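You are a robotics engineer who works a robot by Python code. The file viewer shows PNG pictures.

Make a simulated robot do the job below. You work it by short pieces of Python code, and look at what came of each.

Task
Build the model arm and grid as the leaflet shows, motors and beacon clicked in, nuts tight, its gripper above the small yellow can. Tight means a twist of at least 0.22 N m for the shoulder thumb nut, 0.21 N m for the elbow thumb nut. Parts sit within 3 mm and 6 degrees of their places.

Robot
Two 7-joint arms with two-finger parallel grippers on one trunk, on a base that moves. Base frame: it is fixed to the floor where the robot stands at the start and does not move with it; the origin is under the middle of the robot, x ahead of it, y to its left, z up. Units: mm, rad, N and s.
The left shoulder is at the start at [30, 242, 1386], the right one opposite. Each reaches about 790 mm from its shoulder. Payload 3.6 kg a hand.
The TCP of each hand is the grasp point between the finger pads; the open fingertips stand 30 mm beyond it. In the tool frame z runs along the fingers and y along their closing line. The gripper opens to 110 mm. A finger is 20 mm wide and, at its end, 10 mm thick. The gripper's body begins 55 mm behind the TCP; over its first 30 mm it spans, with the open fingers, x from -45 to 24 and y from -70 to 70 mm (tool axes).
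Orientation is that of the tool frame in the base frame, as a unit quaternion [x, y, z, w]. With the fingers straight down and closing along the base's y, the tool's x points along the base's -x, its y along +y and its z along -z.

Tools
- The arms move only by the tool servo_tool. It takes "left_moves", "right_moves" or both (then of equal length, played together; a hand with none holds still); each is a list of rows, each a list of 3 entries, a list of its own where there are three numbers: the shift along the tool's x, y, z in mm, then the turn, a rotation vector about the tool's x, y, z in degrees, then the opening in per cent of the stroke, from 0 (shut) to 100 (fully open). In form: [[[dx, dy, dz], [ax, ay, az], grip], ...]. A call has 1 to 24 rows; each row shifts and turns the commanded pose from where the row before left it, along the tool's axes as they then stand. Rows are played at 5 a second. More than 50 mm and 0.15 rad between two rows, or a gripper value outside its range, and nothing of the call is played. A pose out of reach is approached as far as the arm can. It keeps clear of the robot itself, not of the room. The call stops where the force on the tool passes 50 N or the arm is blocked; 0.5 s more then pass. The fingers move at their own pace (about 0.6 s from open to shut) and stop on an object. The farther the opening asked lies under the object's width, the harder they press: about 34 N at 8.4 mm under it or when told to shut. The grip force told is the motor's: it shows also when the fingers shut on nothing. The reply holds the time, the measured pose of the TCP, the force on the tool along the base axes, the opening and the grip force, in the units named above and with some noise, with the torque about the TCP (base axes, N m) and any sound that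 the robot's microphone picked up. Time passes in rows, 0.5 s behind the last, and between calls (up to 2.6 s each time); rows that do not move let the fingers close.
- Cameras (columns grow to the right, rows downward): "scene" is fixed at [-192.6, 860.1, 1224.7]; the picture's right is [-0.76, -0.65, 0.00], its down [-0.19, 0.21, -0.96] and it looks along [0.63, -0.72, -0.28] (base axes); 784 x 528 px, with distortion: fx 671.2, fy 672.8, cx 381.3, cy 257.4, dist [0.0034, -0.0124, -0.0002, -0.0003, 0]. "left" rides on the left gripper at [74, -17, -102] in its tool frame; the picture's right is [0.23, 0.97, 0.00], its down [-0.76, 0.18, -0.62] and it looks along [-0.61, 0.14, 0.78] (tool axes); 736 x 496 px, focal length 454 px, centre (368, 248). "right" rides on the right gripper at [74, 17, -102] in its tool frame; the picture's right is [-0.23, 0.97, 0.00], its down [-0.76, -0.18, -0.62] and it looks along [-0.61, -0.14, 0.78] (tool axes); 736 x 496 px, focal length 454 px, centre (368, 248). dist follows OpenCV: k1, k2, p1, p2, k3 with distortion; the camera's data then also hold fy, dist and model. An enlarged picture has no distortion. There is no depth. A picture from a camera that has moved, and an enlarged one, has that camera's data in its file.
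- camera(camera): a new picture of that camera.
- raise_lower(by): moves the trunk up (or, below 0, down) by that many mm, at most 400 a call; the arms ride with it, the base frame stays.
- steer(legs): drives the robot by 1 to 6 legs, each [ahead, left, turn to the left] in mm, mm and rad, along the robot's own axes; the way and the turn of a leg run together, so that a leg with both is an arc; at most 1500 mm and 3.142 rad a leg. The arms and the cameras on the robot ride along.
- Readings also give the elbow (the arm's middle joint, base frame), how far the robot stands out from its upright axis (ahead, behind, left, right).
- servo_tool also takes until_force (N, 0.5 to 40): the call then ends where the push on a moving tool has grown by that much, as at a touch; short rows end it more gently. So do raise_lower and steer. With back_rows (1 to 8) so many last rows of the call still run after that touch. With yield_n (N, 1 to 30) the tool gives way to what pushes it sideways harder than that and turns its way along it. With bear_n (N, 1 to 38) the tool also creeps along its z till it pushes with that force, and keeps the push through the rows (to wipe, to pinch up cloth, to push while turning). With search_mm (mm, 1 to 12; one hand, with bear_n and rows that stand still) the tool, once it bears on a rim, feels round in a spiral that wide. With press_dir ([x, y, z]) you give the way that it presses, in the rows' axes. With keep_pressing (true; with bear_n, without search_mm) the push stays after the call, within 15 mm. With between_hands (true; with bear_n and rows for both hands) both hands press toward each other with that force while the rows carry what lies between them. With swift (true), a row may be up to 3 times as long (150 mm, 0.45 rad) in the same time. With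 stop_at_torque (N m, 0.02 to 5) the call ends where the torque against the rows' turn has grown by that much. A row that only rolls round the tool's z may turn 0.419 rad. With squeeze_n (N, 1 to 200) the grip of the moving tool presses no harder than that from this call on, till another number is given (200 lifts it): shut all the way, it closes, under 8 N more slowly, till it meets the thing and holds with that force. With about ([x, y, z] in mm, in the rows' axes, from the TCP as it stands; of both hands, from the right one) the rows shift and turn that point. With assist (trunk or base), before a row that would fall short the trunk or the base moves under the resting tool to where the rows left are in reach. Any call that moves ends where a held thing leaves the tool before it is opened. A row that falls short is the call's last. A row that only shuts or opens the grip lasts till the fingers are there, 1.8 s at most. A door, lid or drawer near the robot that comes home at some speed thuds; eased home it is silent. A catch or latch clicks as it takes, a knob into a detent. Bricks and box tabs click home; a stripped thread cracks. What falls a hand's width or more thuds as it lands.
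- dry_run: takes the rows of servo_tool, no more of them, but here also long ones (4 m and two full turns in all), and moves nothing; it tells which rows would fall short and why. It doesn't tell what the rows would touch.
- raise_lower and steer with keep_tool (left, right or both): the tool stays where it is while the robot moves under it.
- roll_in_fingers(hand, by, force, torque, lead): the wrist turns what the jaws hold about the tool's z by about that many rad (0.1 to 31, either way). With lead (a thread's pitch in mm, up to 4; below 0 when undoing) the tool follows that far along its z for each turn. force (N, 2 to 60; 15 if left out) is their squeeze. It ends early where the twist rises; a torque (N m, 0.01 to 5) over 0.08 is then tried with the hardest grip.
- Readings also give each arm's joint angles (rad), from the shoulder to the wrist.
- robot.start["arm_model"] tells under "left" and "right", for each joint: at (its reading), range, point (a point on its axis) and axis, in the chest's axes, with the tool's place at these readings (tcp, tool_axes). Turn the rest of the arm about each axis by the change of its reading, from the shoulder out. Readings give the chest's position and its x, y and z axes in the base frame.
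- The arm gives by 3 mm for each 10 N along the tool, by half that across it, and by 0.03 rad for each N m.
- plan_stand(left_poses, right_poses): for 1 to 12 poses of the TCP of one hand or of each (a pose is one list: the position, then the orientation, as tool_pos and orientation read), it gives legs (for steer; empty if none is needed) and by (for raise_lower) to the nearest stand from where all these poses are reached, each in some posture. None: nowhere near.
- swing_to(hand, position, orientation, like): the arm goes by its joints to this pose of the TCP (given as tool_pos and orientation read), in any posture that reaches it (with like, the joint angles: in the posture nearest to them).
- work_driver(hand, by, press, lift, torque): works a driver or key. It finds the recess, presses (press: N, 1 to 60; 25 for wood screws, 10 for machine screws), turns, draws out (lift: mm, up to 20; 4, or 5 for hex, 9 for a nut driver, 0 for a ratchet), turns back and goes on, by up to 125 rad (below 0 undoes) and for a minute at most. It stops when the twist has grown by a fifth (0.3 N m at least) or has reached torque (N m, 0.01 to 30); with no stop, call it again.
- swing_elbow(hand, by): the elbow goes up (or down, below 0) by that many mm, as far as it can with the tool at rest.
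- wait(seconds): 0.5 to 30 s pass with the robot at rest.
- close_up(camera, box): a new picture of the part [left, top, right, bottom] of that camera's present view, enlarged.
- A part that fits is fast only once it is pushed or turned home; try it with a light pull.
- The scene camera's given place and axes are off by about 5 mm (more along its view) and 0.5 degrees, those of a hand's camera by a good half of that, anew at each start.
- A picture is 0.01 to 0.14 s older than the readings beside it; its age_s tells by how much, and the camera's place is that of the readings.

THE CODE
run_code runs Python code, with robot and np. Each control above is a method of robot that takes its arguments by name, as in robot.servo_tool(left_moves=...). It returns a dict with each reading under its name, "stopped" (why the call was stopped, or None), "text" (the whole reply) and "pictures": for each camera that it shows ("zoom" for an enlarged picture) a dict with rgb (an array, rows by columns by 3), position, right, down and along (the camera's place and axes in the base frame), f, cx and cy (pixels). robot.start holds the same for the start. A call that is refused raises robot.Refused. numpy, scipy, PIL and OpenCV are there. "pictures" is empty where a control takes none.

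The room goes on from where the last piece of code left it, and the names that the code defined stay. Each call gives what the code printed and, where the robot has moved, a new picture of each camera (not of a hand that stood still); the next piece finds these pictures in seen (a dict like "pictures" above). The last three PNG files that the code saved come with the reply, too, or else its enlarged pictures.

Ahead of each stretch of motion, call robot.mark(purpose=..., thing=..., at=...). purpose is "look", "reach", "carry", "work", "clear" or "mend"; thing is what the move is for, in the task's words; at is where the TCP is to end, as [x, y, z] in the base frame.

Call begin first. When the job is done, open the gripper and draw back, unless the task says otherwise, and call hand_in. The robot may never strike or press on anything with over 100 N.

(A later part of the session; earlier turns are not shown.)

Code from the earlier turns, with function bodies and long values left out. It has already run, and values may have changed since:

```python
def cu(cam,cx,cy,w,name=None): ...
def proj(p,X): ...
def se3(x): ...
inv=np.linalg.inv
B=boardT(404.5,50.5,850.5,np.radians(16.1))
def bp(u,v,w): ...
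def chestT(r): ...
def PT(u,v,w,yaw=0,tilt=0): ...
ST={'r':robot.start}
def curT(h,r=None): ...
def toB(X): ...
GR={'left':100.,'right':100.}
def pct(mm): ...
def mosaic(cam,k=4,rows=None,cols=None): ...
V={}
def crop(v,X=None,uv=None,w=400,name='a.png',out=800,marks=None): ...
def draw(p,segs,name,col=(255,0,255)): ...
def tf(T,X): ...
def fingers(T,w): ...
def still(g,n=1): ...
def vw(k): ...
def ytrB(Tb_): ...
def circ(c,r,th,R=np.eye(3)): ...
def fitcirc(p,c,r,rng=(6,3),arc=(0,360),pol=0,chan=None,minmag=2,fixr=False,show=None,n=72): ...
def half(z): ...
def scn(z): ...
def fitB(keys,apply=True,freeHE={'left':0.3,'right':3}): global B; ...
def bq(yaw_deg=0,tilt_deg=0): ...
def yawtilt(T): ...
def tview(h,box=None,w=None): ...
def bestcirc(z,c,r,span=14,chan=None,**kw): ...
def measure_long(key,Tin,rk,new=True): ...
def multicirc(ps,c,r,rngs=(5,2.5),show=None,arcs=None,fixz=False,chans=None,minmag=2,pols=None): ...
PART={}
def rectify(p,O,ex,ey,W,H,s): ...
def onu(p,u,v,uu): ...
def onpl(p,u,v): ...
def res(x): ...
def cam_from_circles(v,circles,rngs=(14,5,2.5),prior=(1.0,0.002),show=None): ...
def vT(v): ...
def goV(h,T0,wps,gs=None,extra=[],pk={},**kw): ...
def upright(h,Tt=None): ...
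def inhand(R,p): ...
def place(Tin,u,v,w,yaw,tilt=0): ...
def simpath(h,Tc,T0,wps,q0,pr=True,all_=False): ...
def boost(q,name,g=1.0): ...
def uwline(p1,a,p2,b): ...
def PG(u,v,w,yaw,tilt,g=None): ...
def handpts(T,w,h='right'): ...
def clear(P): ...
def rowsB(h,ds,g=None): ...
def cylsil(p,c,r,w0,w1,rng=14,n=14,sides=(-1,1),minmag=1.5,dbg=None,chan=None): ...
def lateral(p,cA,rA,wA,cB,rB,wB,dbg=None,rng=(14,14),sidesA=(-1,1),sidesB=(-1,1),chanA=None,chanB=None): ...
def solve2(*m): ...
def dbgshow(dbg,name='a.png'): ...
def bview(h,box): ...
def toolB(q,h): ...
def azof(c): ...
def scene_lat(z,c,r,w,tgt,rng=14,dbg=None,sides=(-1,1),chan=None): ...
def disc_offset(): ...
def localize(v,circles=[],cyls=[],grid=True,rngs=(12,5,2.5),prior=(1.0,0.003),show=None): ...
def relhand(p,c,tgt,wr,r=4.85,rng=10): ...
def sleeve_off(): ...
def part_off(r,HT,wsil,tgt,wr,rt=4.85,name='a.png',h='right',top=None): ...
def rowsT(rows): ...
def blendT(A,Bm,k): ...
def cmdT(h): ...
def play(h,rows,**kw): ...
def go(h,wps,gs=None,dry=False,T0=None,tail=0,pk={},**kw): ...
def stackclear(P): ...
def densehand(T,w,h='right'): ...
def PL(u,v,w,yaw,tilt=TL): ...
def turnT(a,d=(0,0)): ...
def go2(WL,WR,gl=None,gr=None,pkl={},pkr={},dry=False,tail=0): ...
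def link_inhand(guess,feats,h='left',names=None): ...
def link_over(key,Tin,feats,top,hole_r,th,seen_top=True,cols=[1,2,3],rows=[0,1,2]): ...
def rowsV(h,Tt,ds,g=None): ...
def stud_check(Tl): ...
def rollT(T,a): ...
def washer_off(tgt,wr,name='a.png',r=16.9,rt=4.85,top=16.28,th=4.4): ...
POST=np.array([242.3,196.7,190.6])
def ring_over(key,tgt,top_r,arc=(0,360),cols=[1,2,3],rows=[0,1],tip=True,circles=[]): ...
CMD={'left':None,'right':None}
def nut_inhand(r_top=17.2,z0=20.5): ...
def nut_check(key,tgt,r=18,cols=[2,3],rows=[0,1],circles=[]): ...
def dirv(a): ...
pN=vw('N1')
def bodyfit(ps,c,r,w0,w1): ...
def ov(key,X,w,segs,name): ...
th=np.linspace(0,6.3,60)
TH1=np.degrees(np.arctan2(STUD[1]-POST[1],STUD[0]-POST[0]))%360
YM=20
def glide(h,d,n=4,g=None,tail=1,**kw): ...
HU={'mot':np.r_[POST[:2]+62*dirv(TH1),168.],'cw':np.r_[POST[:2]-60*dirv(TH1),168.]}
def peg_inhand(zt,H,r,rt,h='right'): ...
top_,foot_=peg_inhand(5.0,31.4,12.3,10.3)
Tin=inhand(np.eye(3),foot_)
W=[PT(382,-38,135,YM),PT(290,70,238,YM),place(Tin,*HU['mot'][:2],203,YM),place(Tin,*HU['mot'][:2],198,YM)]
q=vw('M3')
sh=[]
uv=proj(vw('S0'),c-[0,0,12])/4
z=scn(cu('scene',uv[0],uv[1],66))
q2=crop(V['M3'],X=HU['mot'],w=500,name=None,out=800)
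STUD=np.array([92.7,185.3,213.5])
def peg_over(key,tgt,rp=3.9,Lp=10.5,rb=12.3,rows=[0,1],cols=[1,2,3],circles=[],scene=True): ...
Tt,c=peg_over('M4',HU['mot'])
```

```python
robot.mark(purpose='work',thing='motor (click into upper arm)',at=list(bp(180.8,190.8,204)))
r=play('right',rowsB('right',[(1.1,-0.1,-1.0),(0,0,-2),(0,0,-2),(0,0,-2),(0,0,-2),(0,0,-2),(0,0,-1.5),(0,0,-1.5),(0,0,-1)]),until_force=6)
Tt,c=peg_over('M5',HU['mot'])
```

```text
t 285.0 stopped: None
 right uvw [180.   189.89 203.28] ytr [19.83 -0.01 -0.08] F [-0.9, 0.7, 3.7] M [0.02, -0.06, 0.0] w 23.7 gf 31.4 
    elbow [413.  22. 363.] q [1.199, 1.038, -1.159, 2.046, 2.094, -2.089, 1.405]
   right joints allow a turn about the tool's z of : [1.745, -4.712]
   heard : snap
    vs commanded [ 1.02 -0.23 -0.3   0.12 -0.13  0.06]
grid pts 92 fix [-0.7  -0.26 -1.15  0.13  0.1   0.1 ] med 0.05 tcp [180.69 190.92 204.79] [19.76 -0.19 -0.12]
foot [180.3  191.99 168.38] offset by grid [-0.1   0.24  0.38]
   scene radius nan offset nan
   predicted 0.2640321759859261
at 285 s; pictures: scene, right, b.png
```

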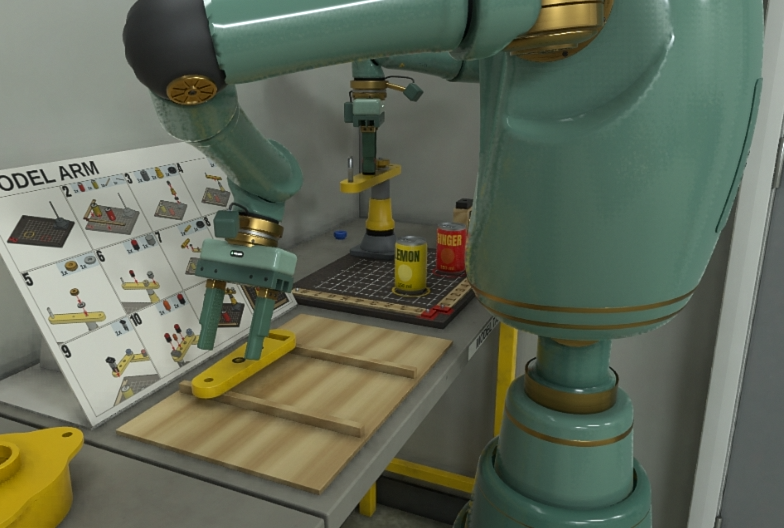

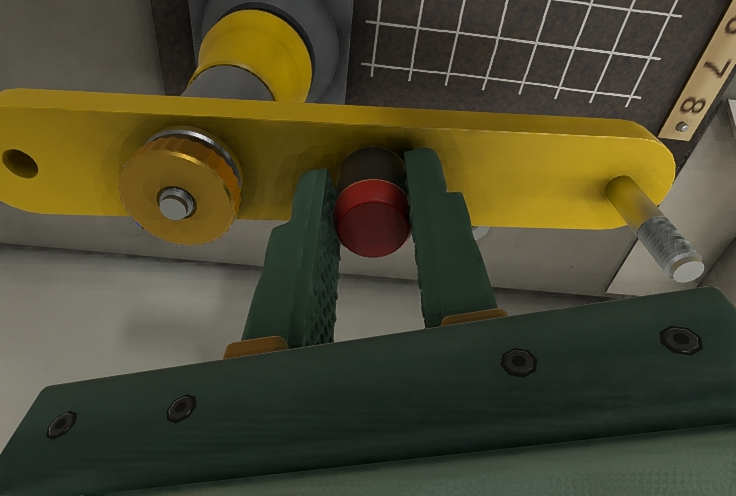

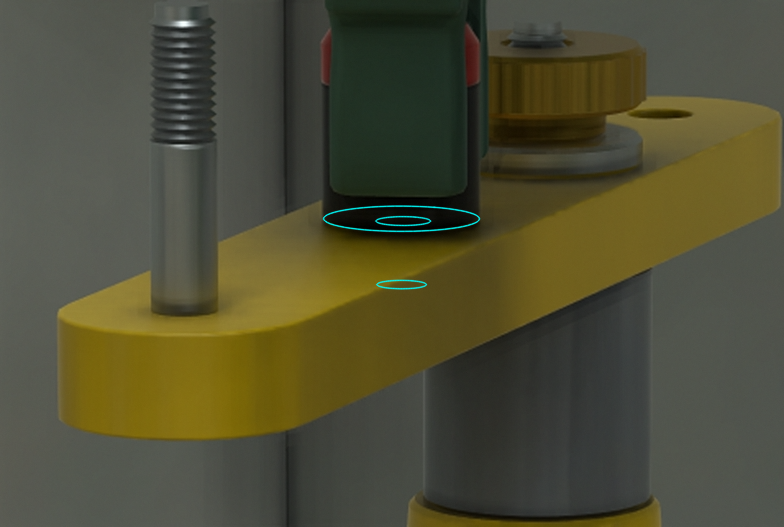

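```python
r=play('right',rowsB('right',[(0,0,0.6)]*3)+still(GR['right'],2))
uv=proj(vw('S0'),HU['mot'])/4; z=scn(cu('scene',uv[0],uv[1],66,'b.png'))
```

```text
t 286.1 stopped: None
 right uvw [179.91 189.91 203.28] ytr [19.61 -0.12 -0.05] F [-1.1, -2.8, 1.1] M [0.01, -0.14, 0.01] w 23.7 gf 31.6 
    elbow [410.  21. 365.] q [1.201, 1.037, -1.161, 2.046, 2.094, -2.091, 1.408]
   left_mean force : [0.32, 0.2, -0.24]
   right_mean force : [-0.35, -2.43, 0.93]
   right joints allow a turn about the tool's z of : [1.745, -4.887]
    vs commanded [ 0.71 -0.09  1.58  0.05  0.01  0.26]
at 286 s; pictures: scene, b.png
```

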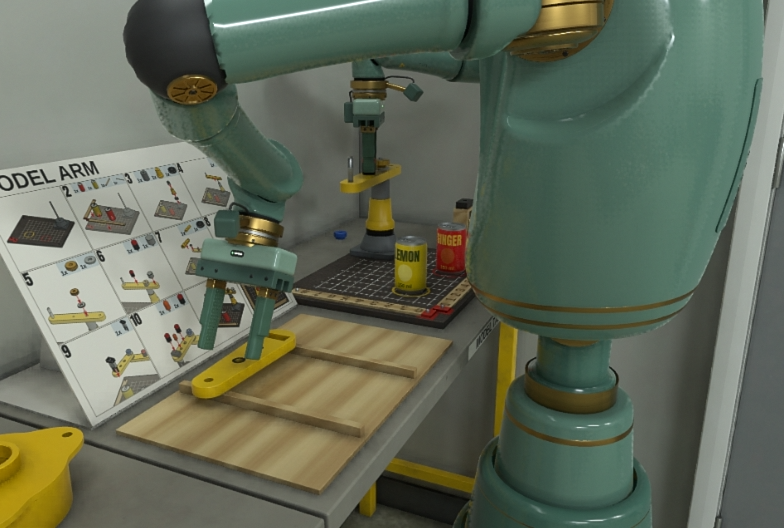

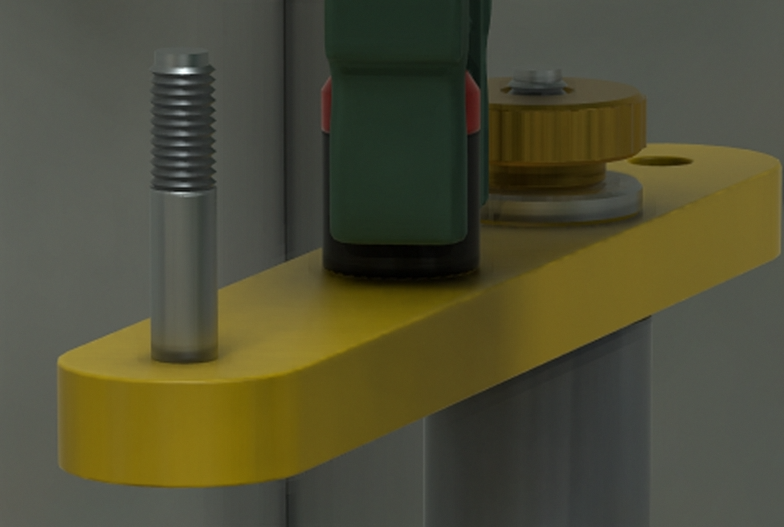

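```python
r=play('right',rowsB('right',[(0,0.1,0.65)]*2)+still(GR['right'],2))
uv=proj(vw('S0'),HU['mot'])/4; z=scn(cu('scene',uv[0],uv[1],66,'b.png'))
```

```text
t 287.0 stopped: None
 right uvw [180.   189.89 203.28] ytr [19.72 -0.26 -0.12] F [-2.0, -0.8, -4.6] M [0.05, -0.21, -0.01] w 23.7 gf 32.1 
    elbow [412.  22. 364.] q [1.201, 1.037, -1.161, 2.046, 2.096, -2.091, 1.408]
   left_mean force : [0.21, 0.03, 0.15]
   right_mean force : [-1.83, -0.76, -4.3]
   right joints allow a turn about the tool's z of : [1.745, -4.887]
    vs commanded [ 0.77 -0.08  2.48  0.12  0.15  0.09]
at 287 s; pictures: scene, b.png
```

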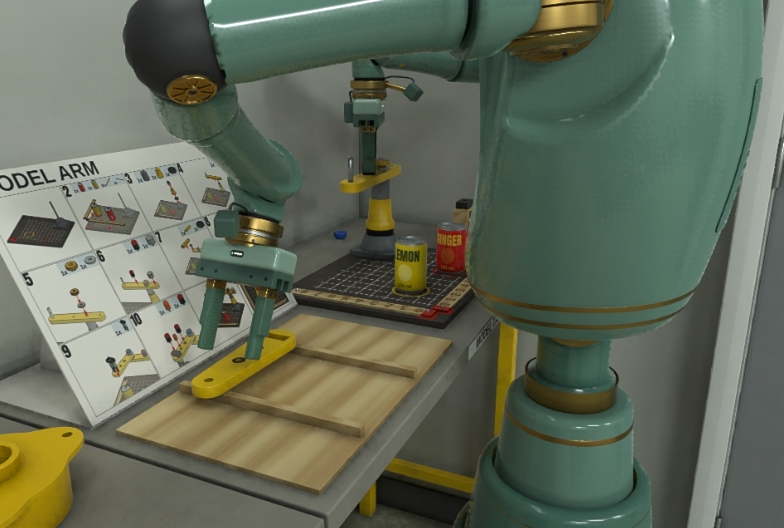

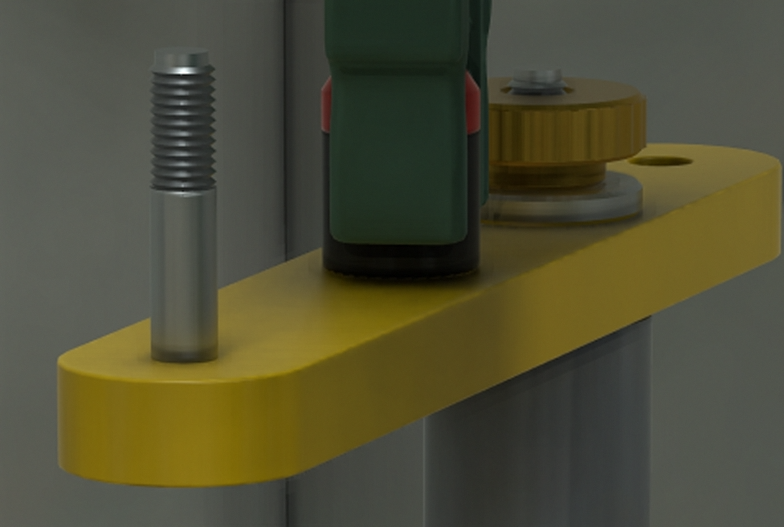

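```python
robot.mark(purpose='clear',thing='motor',at=list(bp(180.5,191,250)))
r=play('right',rowsB('right',[(0,0,-0.8)],pct(36))); CMD['right']=None
W=[PT(181,190,252,YM),PT(300,85,235,YM),PT(382.1,21.7,130,YM),PT(382.1,21.7,74,YM)]
robot.mark(purpose='reach',thing='counterweight',at=W[-1][:3,3].tolist())
r=go('right',W,[pct(36),pct(46),pct(50),pct(50)],tail=1)
MT=lambda k:((*PART[k][:2],35.4),10.15,(0,360))
V['C1']=mosaic('right',rows=[0,1,2]); sh=[]; Tt=localize(V['C1'],[((382.09,21.65,27.8),17.23,(0,360)),MT('m2')],show=sh)
q2=crop(V['C1'],X=np.array([410,10,20.]),w=1600,name=None,out=800); draw(q2,[circ(s_[1],s_[2],th) for s_ in sh],'a.png',col=(0,255,255))
```

```text
t 288.6 stopped: None
 right uvw [180.86 192.14 205.88] ytr [19.72 -0.15 -0.16] F [0.4, 0.5, 0.4] M [0.02, 0.04, -0.02] w 35.6 gf 0.1 
    elbow [412.  21. 367.] q [1.206, 1.037, -1.162, 2.042, 2.103, -2.094, 1.408]
   right joints allow a turn about the tool's z of : [1.745, -4.887]
    vs commanded [-1.24 -1.63 -1.54  0.12  0.01  0.06]
t 291.5 stopped: None
 right uvw [381.3   21.64  74.13] ytr [20.45  0.03  0.03] F [-1.2, -1.7, -1.1] M [-0.03, 0.0, -0.03] w 50.0 gf 0.1 
    elbow [ 485. -170.  454.] q [0.967, 1.77, -1.662, 2.176, 1.47, -1.038, 0.548]
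   right joints allow a turn about the tool's z of : [2.443, -3.491]
    vs commanded [-0.22  0.77 -0.13 -0.03 -0.02 -0.45]
grid pts 77 fix [-0.92 -0.93 -0.94  0.07  0.06 -0.01] med 0.04 tcp [381.53  21.27  74.65] [20.48  0.   -0.01]
at 291 s; pictures: scene, right, a.png
```

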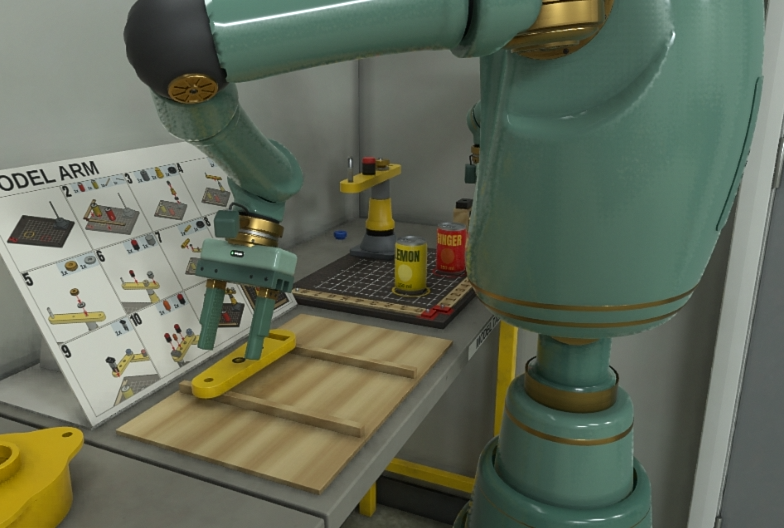

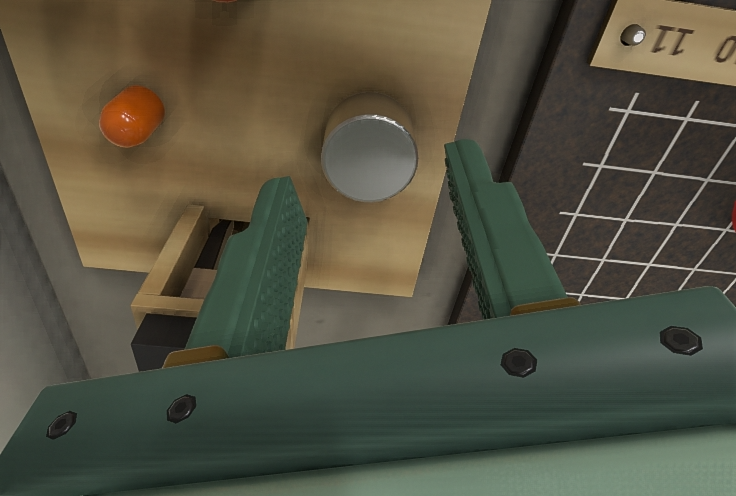

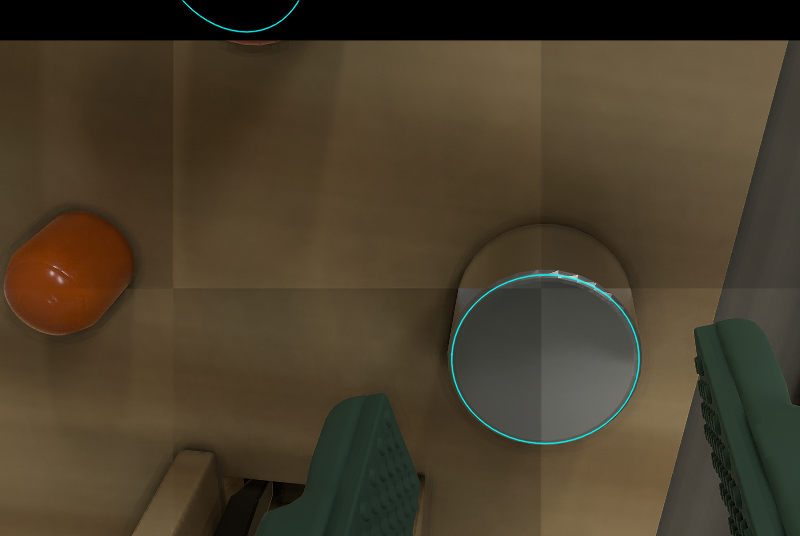

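```python
r=glide('right',(1.0,1.0,-33.8),n=3,g=pct(46))
V['C2']=mosaic('right',rows=[0,1,2],cols=[1,2,3]); sh=[]; Tt=localize(V['C2'],[((382.09,21.65,27.8),17.23,(0,360))],show=sh)
q2=crop(V['C2'],X=np.array([382,21,20.]),w=1200,name=None,out=600); draw(q2,[circ(s_[1],s_[2],th) for s_ in sh],'a.png',col=(0,255,255))
```

```text
t 292.4 stopped: None
 right uvw [382.48  22.56  38.53] ytr [20.45  0.03  0.03] F [-0.8, 0.1, 0.2] M [0.02, 0.0, 0.0] w 45.5 gf 0.2 
    elbow [ 486. -151.  437.] q [0.925, 1.686, -1.71, 2.093, 1.379, -0.944, 0.56]
   right joints allow a turn about the tool's z of : [2.443, -3.491]
    vs commanded [-0.04  0.46  1.71 -0.02 -0.02 -0.33]
grid pts 30 fix [-0.4   0.4  -1.12 -0.11  0.05  0.03] med 0.12 tcp [383.28  22.42  39.64] [20.45  0.   -0.02]
at 292 s; pictures: scene, right, a.png
```

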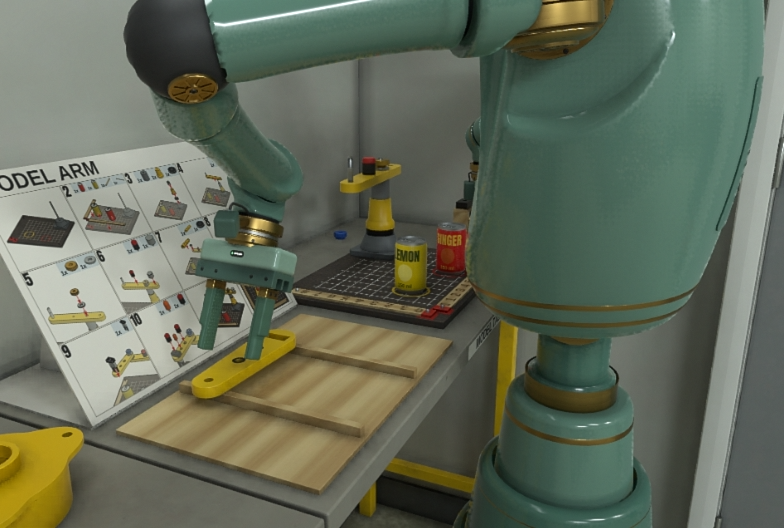

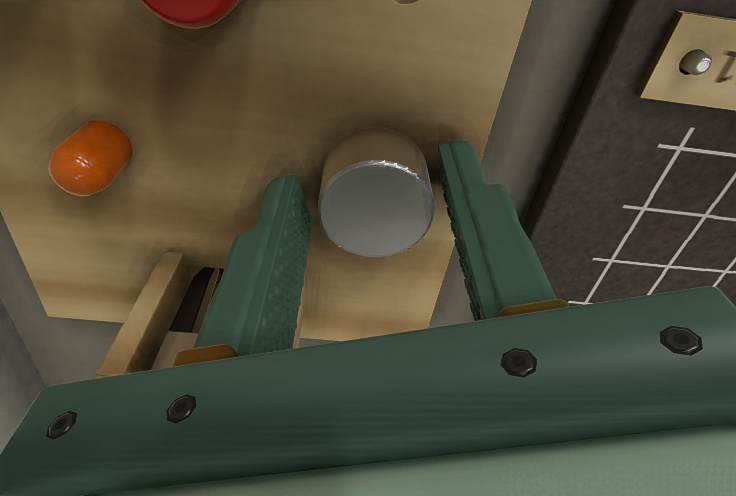

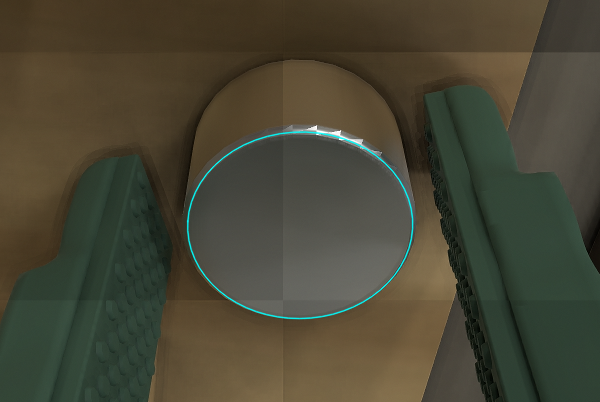

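```python
r=play('right',rowsB('right',[(-0.9,-0.5,0)],pct(41))+still(pct(26),2))
robot.mark(purpose='carry',thing='counterweight',at=list(bp(302.2,201,236)))
r=play('right',rowsB('right',[(0,0,3),(0,0,6),(0,0,9)]),until_force=20)
top_,foot_=peg_inhand(11.7,23.8,18.0,17.23)
assert not r['stopped'] and 33<r['right_gripper_width']<37
Tin=inhand(np.eye(3),foot_); YC_=35
W=[PT(378,25,140,YM),PT(340,110,240,28),place(Tin,*HU['cw'][:2],206,YC_),place(Tin,*HU['cw'][:2],186,YC_)]
r=go('right',W,tail=1)
Tt,c=peg_over('C3',HU['cw'],rp=5,rb=18,rows=[0,1,2],circles=[])
```

```text
t 293.2 stopped: None
 right uvw [381.49  21.28  38.83] ytr [19.97 -0.08  0.06] F [-0.4, -0.4, 0.4] M [-0.04, 0.0, 0.0] w 34.9 gf 31.8 
    elbow [ 486. -151.  437.] q [0.923, 1.688, -1.712, 2.1, 1.372, -0.946, 0.579]
   left_mean force : [0.5, -0.31, 0.18]
   right_mean force : [0.0, -0.67, 0.36]
   right joints allow a turn about the tool's z of : [2.443, -3.491]
    vs commanded [ 0.67  0.69  0.98 -0.05  0.1   0.22]
t 294.4 stopped: None
 right uvw [382.01  20.51  58.12] ytr [19.97 -0.08  0.06] F [-0.1, -0.3, -1.8] M [0.02, 0.01, 0.03] w 34.9 gf 32.1 
    elbow [ 485. -162.  448.] q [0.934, 1.733, -1.676, 2.142, 1.424, -0.99, 0.562]
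   right joints allow a turn about the tool's z of : [2.443, -3.491]
    vs commanded [ 1.39  0.29 -0.56 -0.04  0.07  0.17]
top [ 0.13  0.35 11.7 ] (np.float64(0.29582809494986895), 54) foot [-0.45 -0.07 35.5 ] (np.float64(0.1545920590394155), 72)
t 296.8 stopped: None
 right uvw [300.05 202.03 220.72] ytr [35.11  0.28  0.28] F [-0.3, -0.2, -1.7] M [-0.04, -0.02, 0.03] w 34.9 gf 31.4 
    elbow [459. -42. 393.] q [1.157, 1.297, -1.072, 1.913, 2.129, -2.005, 0.721]
   right joints allow a turn about the tool's z of : [2.269, -4.189]
    vs commanded [-2.49  1.13  0.78 -0.28 -0.28 -0.11]
grid pts 146 fix [-0.16 -0.27 -1.05  0.05  0.09 -0.01] med 0.03 tcp [301.18 201.77 222.05] [35.11  0.16  0.27]
foot [300.79 202.17 186.56] offset by grid [-1.41  1.12 18.56]
   scene radius 4.73 offset 1.65
   predicted 1.5937840874772022
at 297 s; pictures: scene, right, a.png, b.png
```

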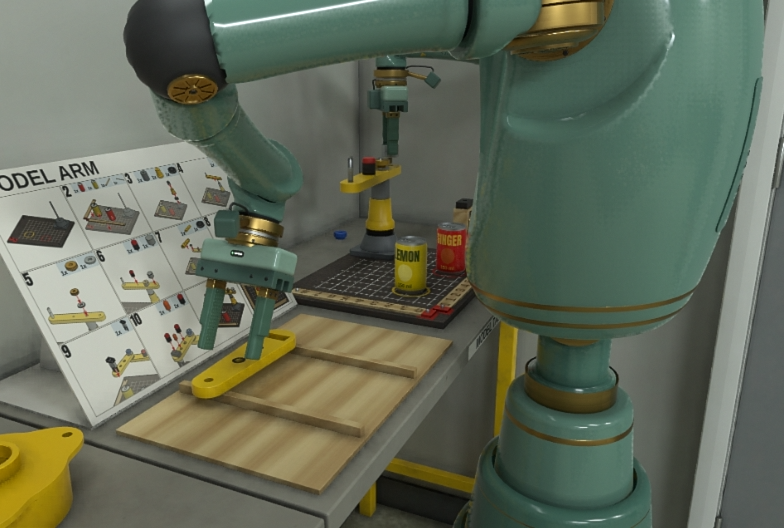

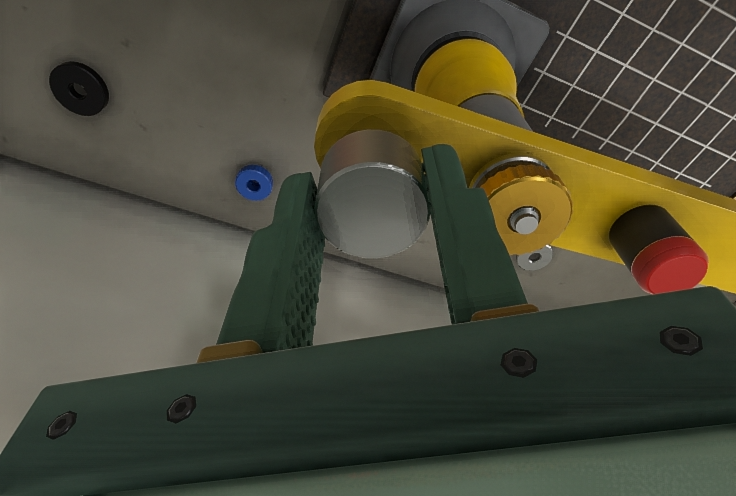

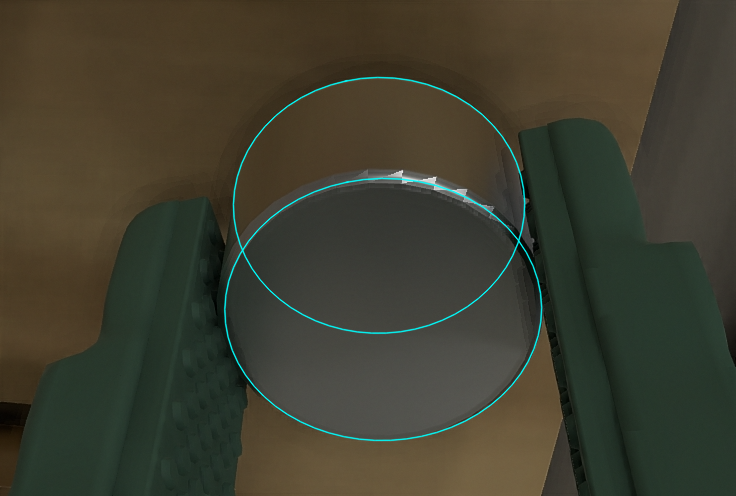

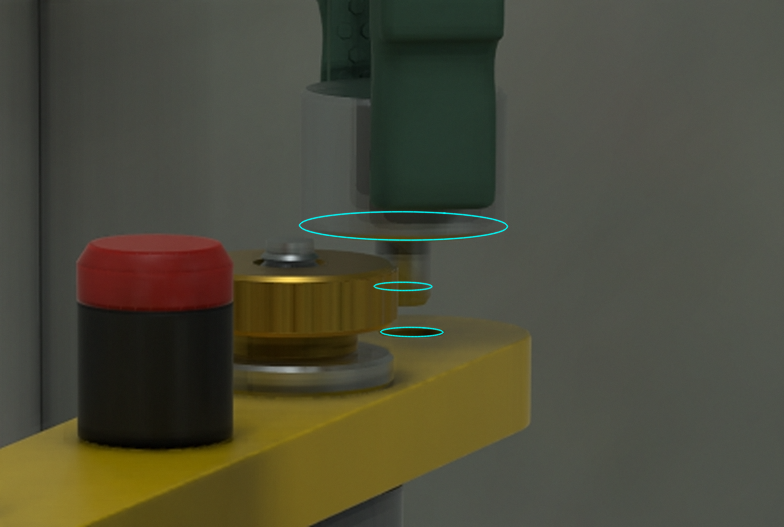

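```python
robot.mark(purpose='work',thing='counterweight (into upper arm)',at=list(bp(302.5,200.7,203.5)))
r=play('right',rowsB('right',[(1.2,-1.0,-1.2),(0,0,-2),(0,0,-2),(0,0,-2.5),(0,0,-3),(0,0,-3),(0,0,-2),(0,0,-1.5),(0,0,-1.2),(0,0,-1)]),until_force=6)
V['C4']=mosaic('right',rows=[0,1],cols=[2,3]); Tt=localize(V['C4']); print((Tt@Tin)[:3,3]-HU['cw'])
uv=proj(vw('S0'),HU['cw']+[0,0,10])/4; z=scn(cu('scene',uv[0],uv[1],66,'b.png'))
```

```text
t 299.7 stopped: stopped in row 10 (right hand): the force on the tool changed by as much as was asked; the commanded pose now lies on the row's line, as far along as the tool got
 right uvw [302.76 200.63 203.52] ytr [35.11  0.39  0.23] F [0.5, 1.4, 0.0] M [0.06, -0.05, -0.01] w 34.9 gf 31.6 
    elbow [458. -45. 391.] q [1.108, 1.304, -1.075, 1.913, 2.068, -1.936, 0.677]
   right joints allow a turn about the tool's z of : [2.269, -4.189]
   stopped in row 10 (right hand) : the force on the tool changed by as much as was asked; the commanded pose now lies on the row's line, as far along as the tool got
grid pts 133 fix [-1.1  -1.01 -1.74  0.08  0.03 -0.08] med 0.04 tcp [302.92 200.31 204.17] [35.1   0.26  0.23]
[ 0.31 -0.28  0.67]
at 300 s; pictures: scene, right, b.png
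```

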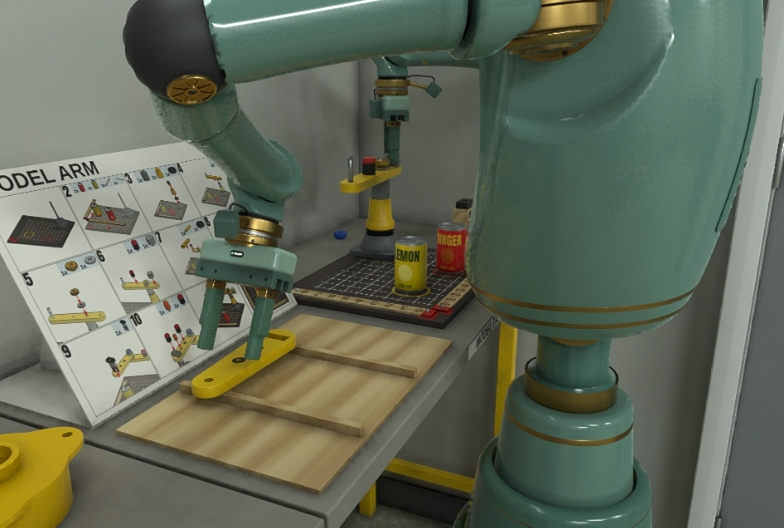

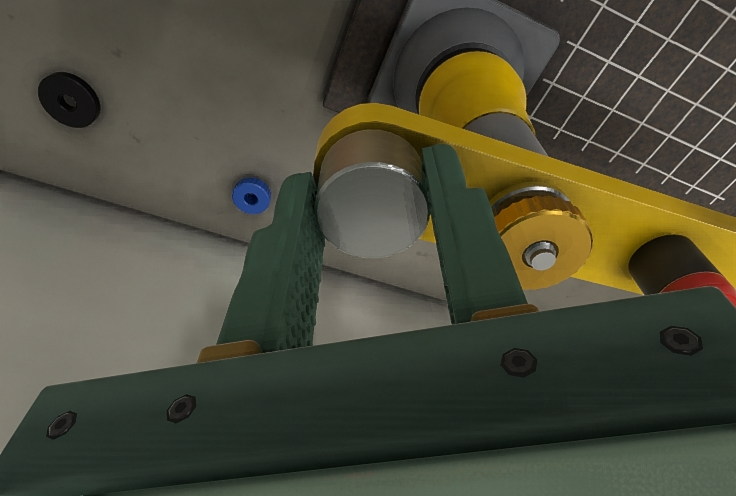

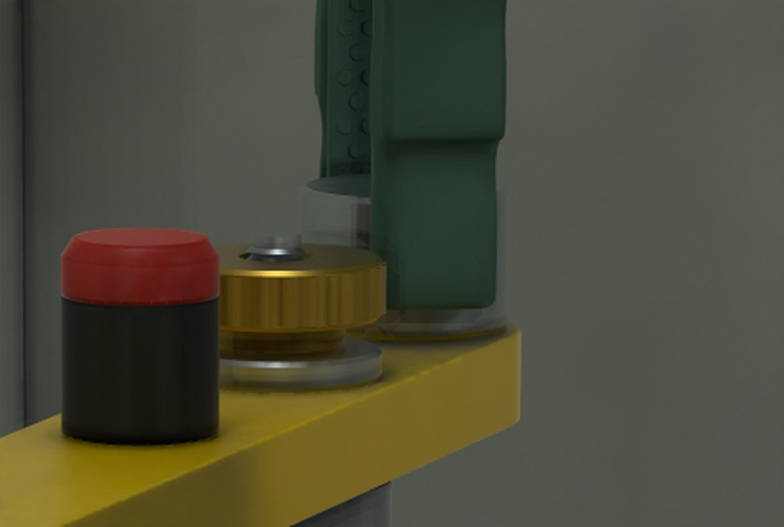

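```python
r=play('right',rowsB('right',[(0,0,-1.0)]*3)+still(GR['right'],1),until_force=12)
V['C5']=mosaic('right',rows=[0,1],cols=[2,3]); Tt=localize(V['C5']); print((Tt@Tin)[:3,3]-HU['cw'])
uv=proj(vw('S0'),HU['cw']+[0,0,10])/4; z=scn(cu('scene',uv[0],uv[1],66,'b.png'))
```

```text
t 300.7 stopped: None
 right uvw [302.73 200.54 203.42] ytr [35.16  0.49  0.18] F [3.5, 3.1, 5.3] M [0.01, -0.05, 0.01] w 34.9 gf 31.9 
    elbow [459. -47. 391.] q [1.105, 1.307, -1.073, 1.915, 2.063, -1.93, 0.674]
   right joints allow a turn about the tool's z of : [2.269, -4.189]
    vs commanded [ 0.04  0.09 -2.9   0.05 -0.1  -0.05]
grid pts 132 fix [ 0.   -0.01 -0.08 -0.01 -0.02 -0.06] med 0.04 tcp [302.92 200.25 204.08] [35.07  0.37  0.12]
[ 0.33 -0.24  0.58]
at 301 s; pictures: scene, b.png
```

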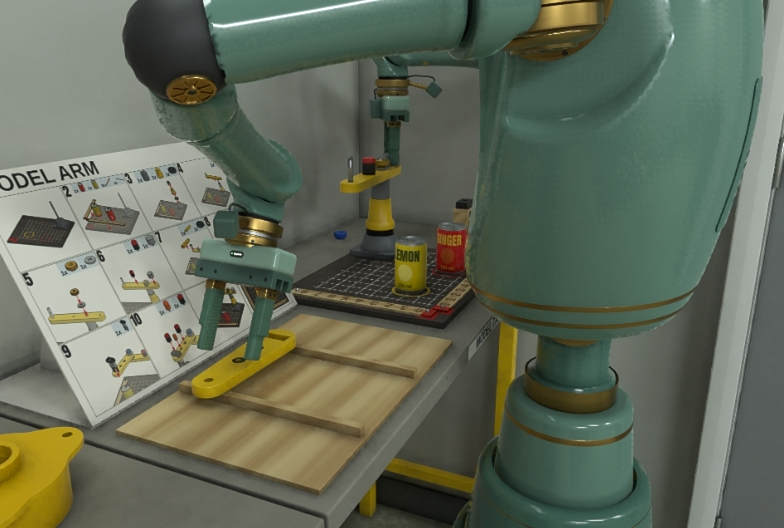

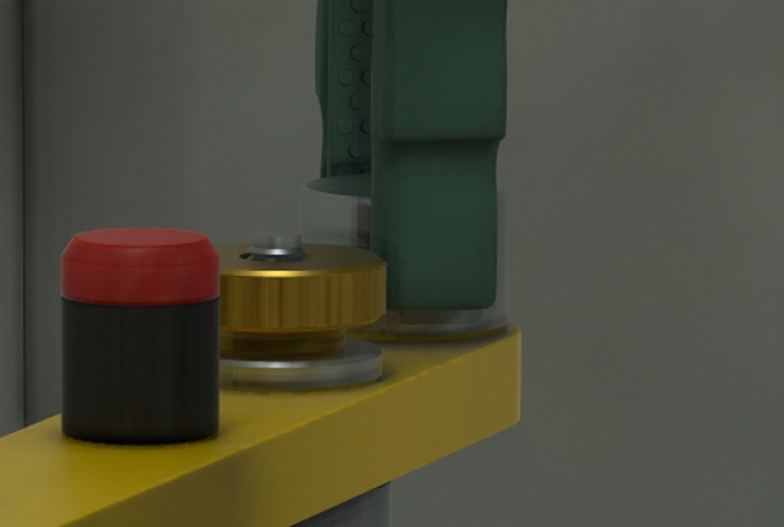

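```python
sh=[]; pC=vw('C3'); pM=vw('M3')
print('disc hole',multicirc([pC,pN],(482.9,316.9,-4.1),5.4,(12,5,3),show=sh,fixz=True,minmag=0.7)); 
print('disc rim',fitcirc(pC,(482.9,316.9,-4.1),19.1,(10,4),show=sh,minmag=0.7))
print('blue',multicirc([pC,pN,pM],(345.4,342.7,3),5.35,(12,5,3),show=sh)); print('washB',multicirc([vw('N2'),vw('R12')],(77.5,327.7,-7.6),16.15,(8,4,3),show=sh,fixz=True))
q2=crop(V['C3'],X=np.array([482.9,316.9,-4.1]),w=400,name=None,out=600); draw(q2,[circ(s_[1],s_[2],th) for s_ in sh],'a.png',col=(0,255,255))
Tc=chestT(ST['r']); qR=ST['r']['right_joint angles']
GT=np.array([0,0,27.]) # point between the pads near the tips
for yw,tl in ((-50,13),(-40,12),(-50,15)):
    W=[PT(302,201,250,35),PG(420,275,170,-15,8,GT),PG(482.9,316.9,40,yw,tl,GT),PG(482.9,316.9,-7,yw,tl,GT)]
    q_=simpath('right',Tc,curT('right'),W,qR); P=tf(inv(B),densehand(W[-1],54)); print(' max u,v',P.max(0), 'wrist dist',np.linalg.norm(toB((W[-1]@[0,0,-190,1])[:3])-[169,-171,427]))
    for y2 in (20,40):
        simpath('right',Tc,W[-1],[PG(470,305,80,yw,tl,GT),PG(350,290,225,-20,tl,GT),PG(92.7,185.3,235,y2,tl,GT),PG(92.7,185.3,172,y2,tl,GT)],q_)
```

```text
disc hole (array([481.85, 316.52,  -4.1 ]), np.float64(5.51), np.float64(0.27))
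disc rim (array([482.9, 316.9,  -4.1]), np.float64(19.1), np.float64(nan), 0)
blue (array([345.63, 342.99,   2.3 ]), np.float64(5.37), np.float64(0.35))
washB (array([ 77.72, 327.28,  -7.6 ]), np.float64(16.88), np.float64(0.29))
right end q [ 1.05  0.93 -1.33  0.76  1.64 -1.17  1.18] max err 0.0 elbow [389.  28. 322.] max elbow u 459 max|q7| 1.26 max q4 1.92
 max u,v [542.21 380.72 135.7 ] wrist dist 578.2752644057301
right end q [ 1.32  0.92 -1.38  2.22  1.76 -1.83  1.59] max err 0.0 elbow [385.  52. 372.] max elbow u 446 max|q7| 1.63 max q4 2.23
right end q [ 1.27  0.96 -1.32  2.2   1.78 -1.76  1.14] max err 0.0 elbow [393.  42. 366.] max elbow u 446 max|q7| 1.45 max q4 2.21
right end q [ 1.03  0.94 -1.29  0.75  1.68 -1.16  0.95] max err 0.0 elbow [390.  25. 322.] max elbow u 459 max|q7| 1.07 max q4 1.92
 max u,v [547.73 377.41 137.38] wrist dist 579.5282523723329
right end q [ 1.29  0.91 -1.34  2.21  1.79 -1.87  1.59] max err 0.0 elbow [382.  52. 366.] max elbow u 445 max|q7| 1.65 max q4 2.22
right end q [ 1.25  0.94 -1.28  2.19  1.81 -1.81  1.16] max err 0.0 elbow [390.  44. 361.] max elbow u 445 max|q7| 1.45 max q4 2.2
right end q [ 1.05  0.96 -1.37  0.83  1.6  -1.13  1.23] max err 0.0 elbow [394.  23. 325.] max elbow u 459 max|q7| 1.3 max q4 1.92
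 max u,v [539.79 378.69 132.21] wrist dist 572.5806337359038
right end q [ 1.28  0.93 -1.34  2.25  1.71 -1.83  1.59] max err 0.0 elbow [388.  47. 365.] max elbow u 449 max|q7| 1.64 max q4 2.26
right end q [ 1.25  0.98 -1.3   2.22  1.74 -1.72  1.13] max err 0.0 elbow [398.  37. 365.] max elbow u 449 max|q7| 1.48 max q4 2.24
at 301 s; pictures: a.png
```

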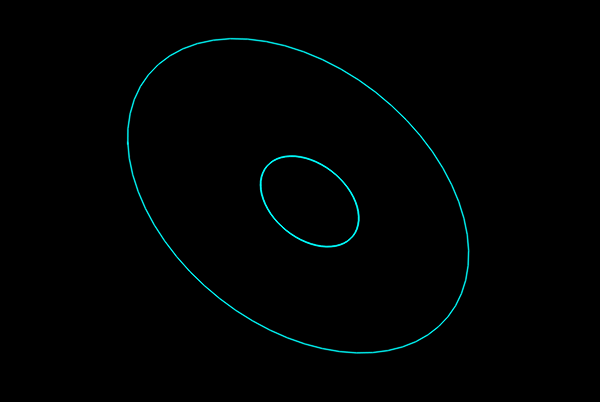

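```python
GS=np.array([3,0,29.]); YS,TS=-50,13
robot.mark(purpose='clear',thing='counterweight',at=list(bp(302,201,245)))
r=play('right',rowsB('right',[(0,0,2)],pct(44))); CMD['right']=None
W=[PT(302.5,201,246,35),PG(415,270,170,-15,8,GS),PG(482.5,316.7,45,YS,TS,GS),PG(482.5,316.7,12,YS,TS,GS)]
robot.mark(purpose='reach',thing='small black disc',at=W[-1][:3,3].tolist())
r=go('right',W,[pct(44),pct(54),pct(54),pct(54)],tail=1)
def disc_rel(w=-4.1):
    q=bview('right',(368,170,260)); Tt=toolB(q,'right'); sh=[]
    f=bestcirc(q,(482.5,316.7,w),5.45,span=30,show=sh,minmag=0.5); g=fitcirc(q,f[0],19.1,(6,3),show=sh,minmag=0.5)
    draw(q,[circ(s_[1],s_[2],th) for s_ in sh],'a.png',col=(0,255,255)); print('hole',f,'rim',g,'G',tf(Tt,GS),ytrB(Tt)); return Tt,f,g
Tt,f,g=disc_rel()
```

```text
t 301.5 stopped: None
 right uvw [304.74 199.55 202.11] ytr [35.16  0.23  0.18] F [0.1, -1.2, 0.4] M [0.02, -0.04, 0.03] w 44.0 gf 0.1 
    elbow [458. -44. 390.] q [1.105, 1.309, -1.075, 1.913, 2.066, -1.936, 0.674]
   right joints allow a turn about the tool's z of : [2.269, -4.189]
    vs commanded [ 2.02 -1.02  1.11  0.04  0.18 -0.04]
t 304.9 stopped: None
 right uvw [480.97 316.52  39.44] ytr [-49.85  12.91  -0.23] F [0.1, -0.1, 1.0] M [-0.01, 0.0, 0.0] w 53.2 gf 0.2 
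    elbow [394.  17. 317.] q [0.977, 0.944, -1.084, 0.829, 1.531, -1.314, 1.22]
   right joints allow a turn about the tool's z of : [1.745, -4.189]
    vs commanded [-1.92  0.84  1.97  0.19  0.08 -0.15]
hole (array([481.02, 317.42,  -4.1 ]), np.float64(5.53700255287529), np.float64(0.18898131854306388), 50) rim (array([481.03, 317.37,  -4.1 ]), np.float64(18.681241511378815), np.float64(0.22038175094747536), 70) G [[483.12 318.52  11.11]] [-49.87  12.8   -0.17]
at 305 s; pictures: scene, right, a.png
```

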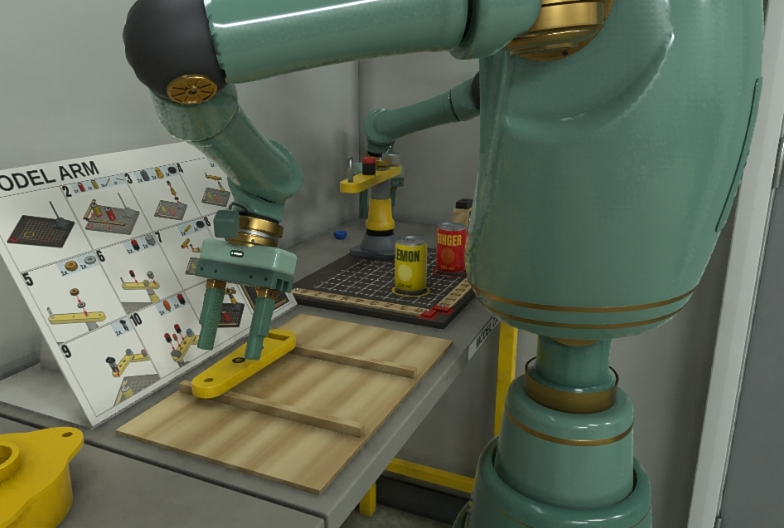

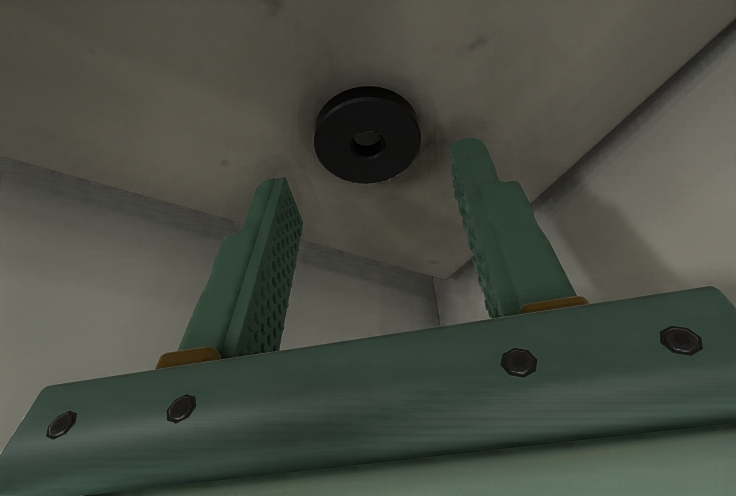

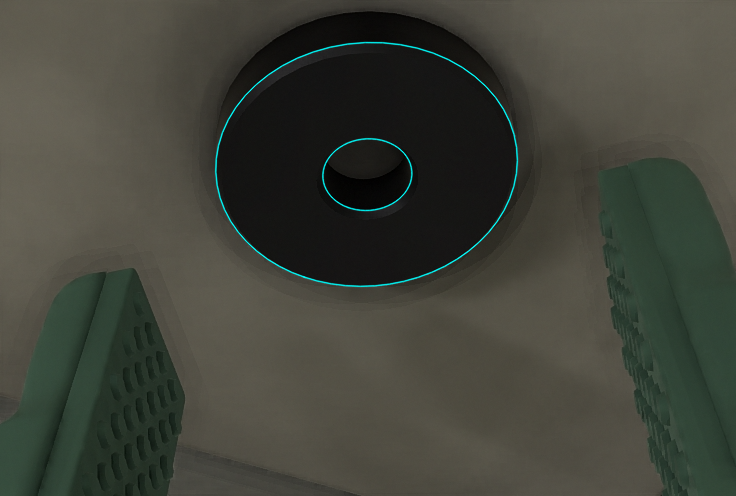

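```python
r=play('right',rowsB('right',[(-0.7,-0.3,-5),(-0.7,-0.3,-5),(0,0,-4),(0,0,-2.5),(0,0,-1.3)],pct(47)),until_force=4)
Tt,f,g=disc_rel(-4.9)
uv=proj(vw('S0'),np.array([482,317,0.]))/4; print(uv); z=scn(cu('scene',uv[0],uv[1],66,'b.png'))
```

```text
t 306.1 stopped: None
 right uvw [476.69 314.31  24.35] ytr [-49.85  12.91  -0.23] F [-0.1, -0.3, 0.5] M [0.0, 0.0, -0.03] w 47.1 gf 0.2 
    elbow [389.  22. 313.] q [0.958, 0.916, -1.084, 0.787, 1.515, -1.272, 1.194]
   right joints allow a turn about the tool's z of : [1.745, -4.189]
    vs commanded [ 1.13  1.2  -1.89  0.15  0.06 -0.11]
hole (array([480.77, 317.92,  -4.9 ]), np.float64(5.545103561946063), np.float64(0.1684909298382091), 61) rim (array([480.73, 317.88,  -4.9 ]), np.float64(18.93100785248851), np.float64(0.25387752104273253), 67) G [[480.05 316.38  -4.02]] [-49.86  12.87  -0.19]
[375.85 220.94]
at 306 s; pictures: scene, right, a.png, b.png
```

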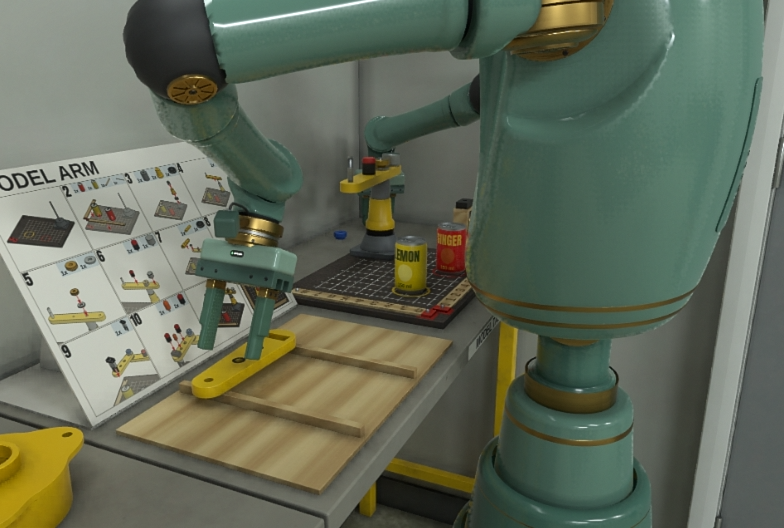

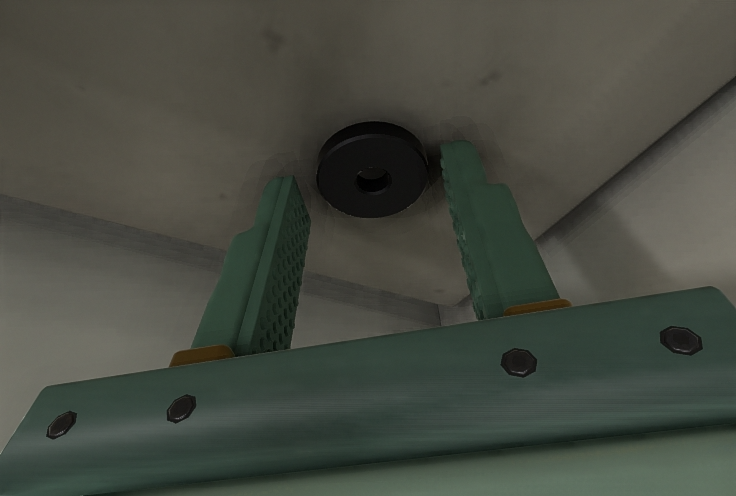

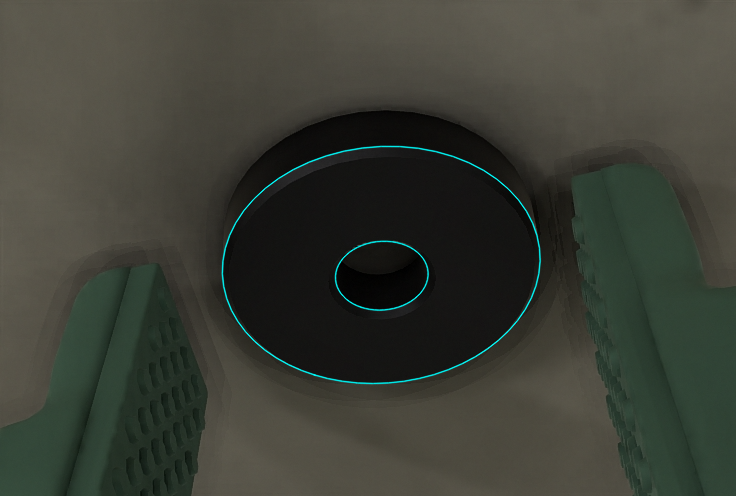

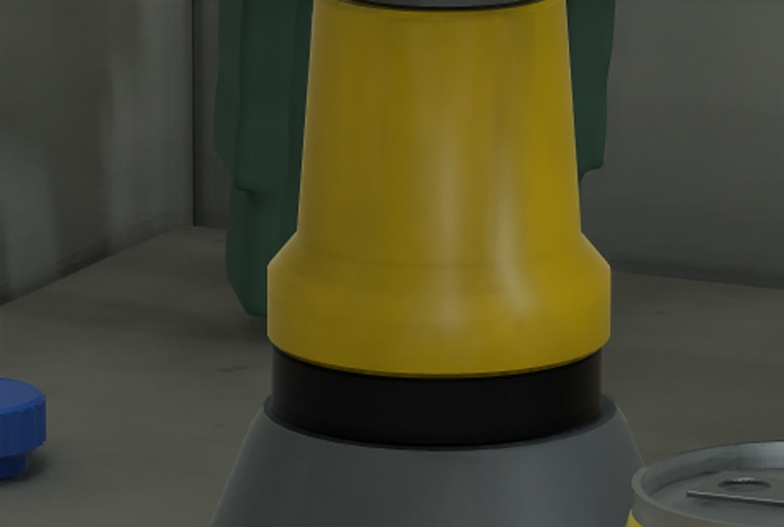

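```python
r=play('right',rowsB('right',[(0.4,0.7,-1.3),(0.3,0.5,-1.0),(0,0,-0.7)]),until_force=4)
Tt,f,g=disc_rel(-4.9)
z=scn(cu('scene',368,224,44)); draw(z,fingers(Tt@se3(np.r_[0,0,1.5,0,0,0]),47),'b.png',col=(0,255,255))
```

```text
t 307.1 stopped: None
 right uvw [478.21 315.64  21.75] ytr [-49.85  12.91  -0.23] F [1.5, -0.4, 1.3] M [0.02, 0.01, 0.01] w 47.1 gf 0.0 
    elbow [385.  22. 308.] q [0.96, 0.906, -1.082, 0.764, 1.513, -1.265, 1.18]
   right joints allow a turn about the tool's z of : [1.745, -4.189]
    vs commanded [ 0.07  0.46 -1.64  0.11  0.05 -0.08]
hole (array([480.6 , 317.27,  -4.9 ]), np.float64(5.479893809361593), np.float64(0.12833517951125822), 58) rim (array([480.57, 317.27,  -4.9 ]), np.float64(18.704285809539602), np.float64(0.19997765721345365), 67) G [[481.5  317.5   -7.85]] [-49.86  12.83  -0.35]
at 307 s; pictures: scene, a.png, b.png
```

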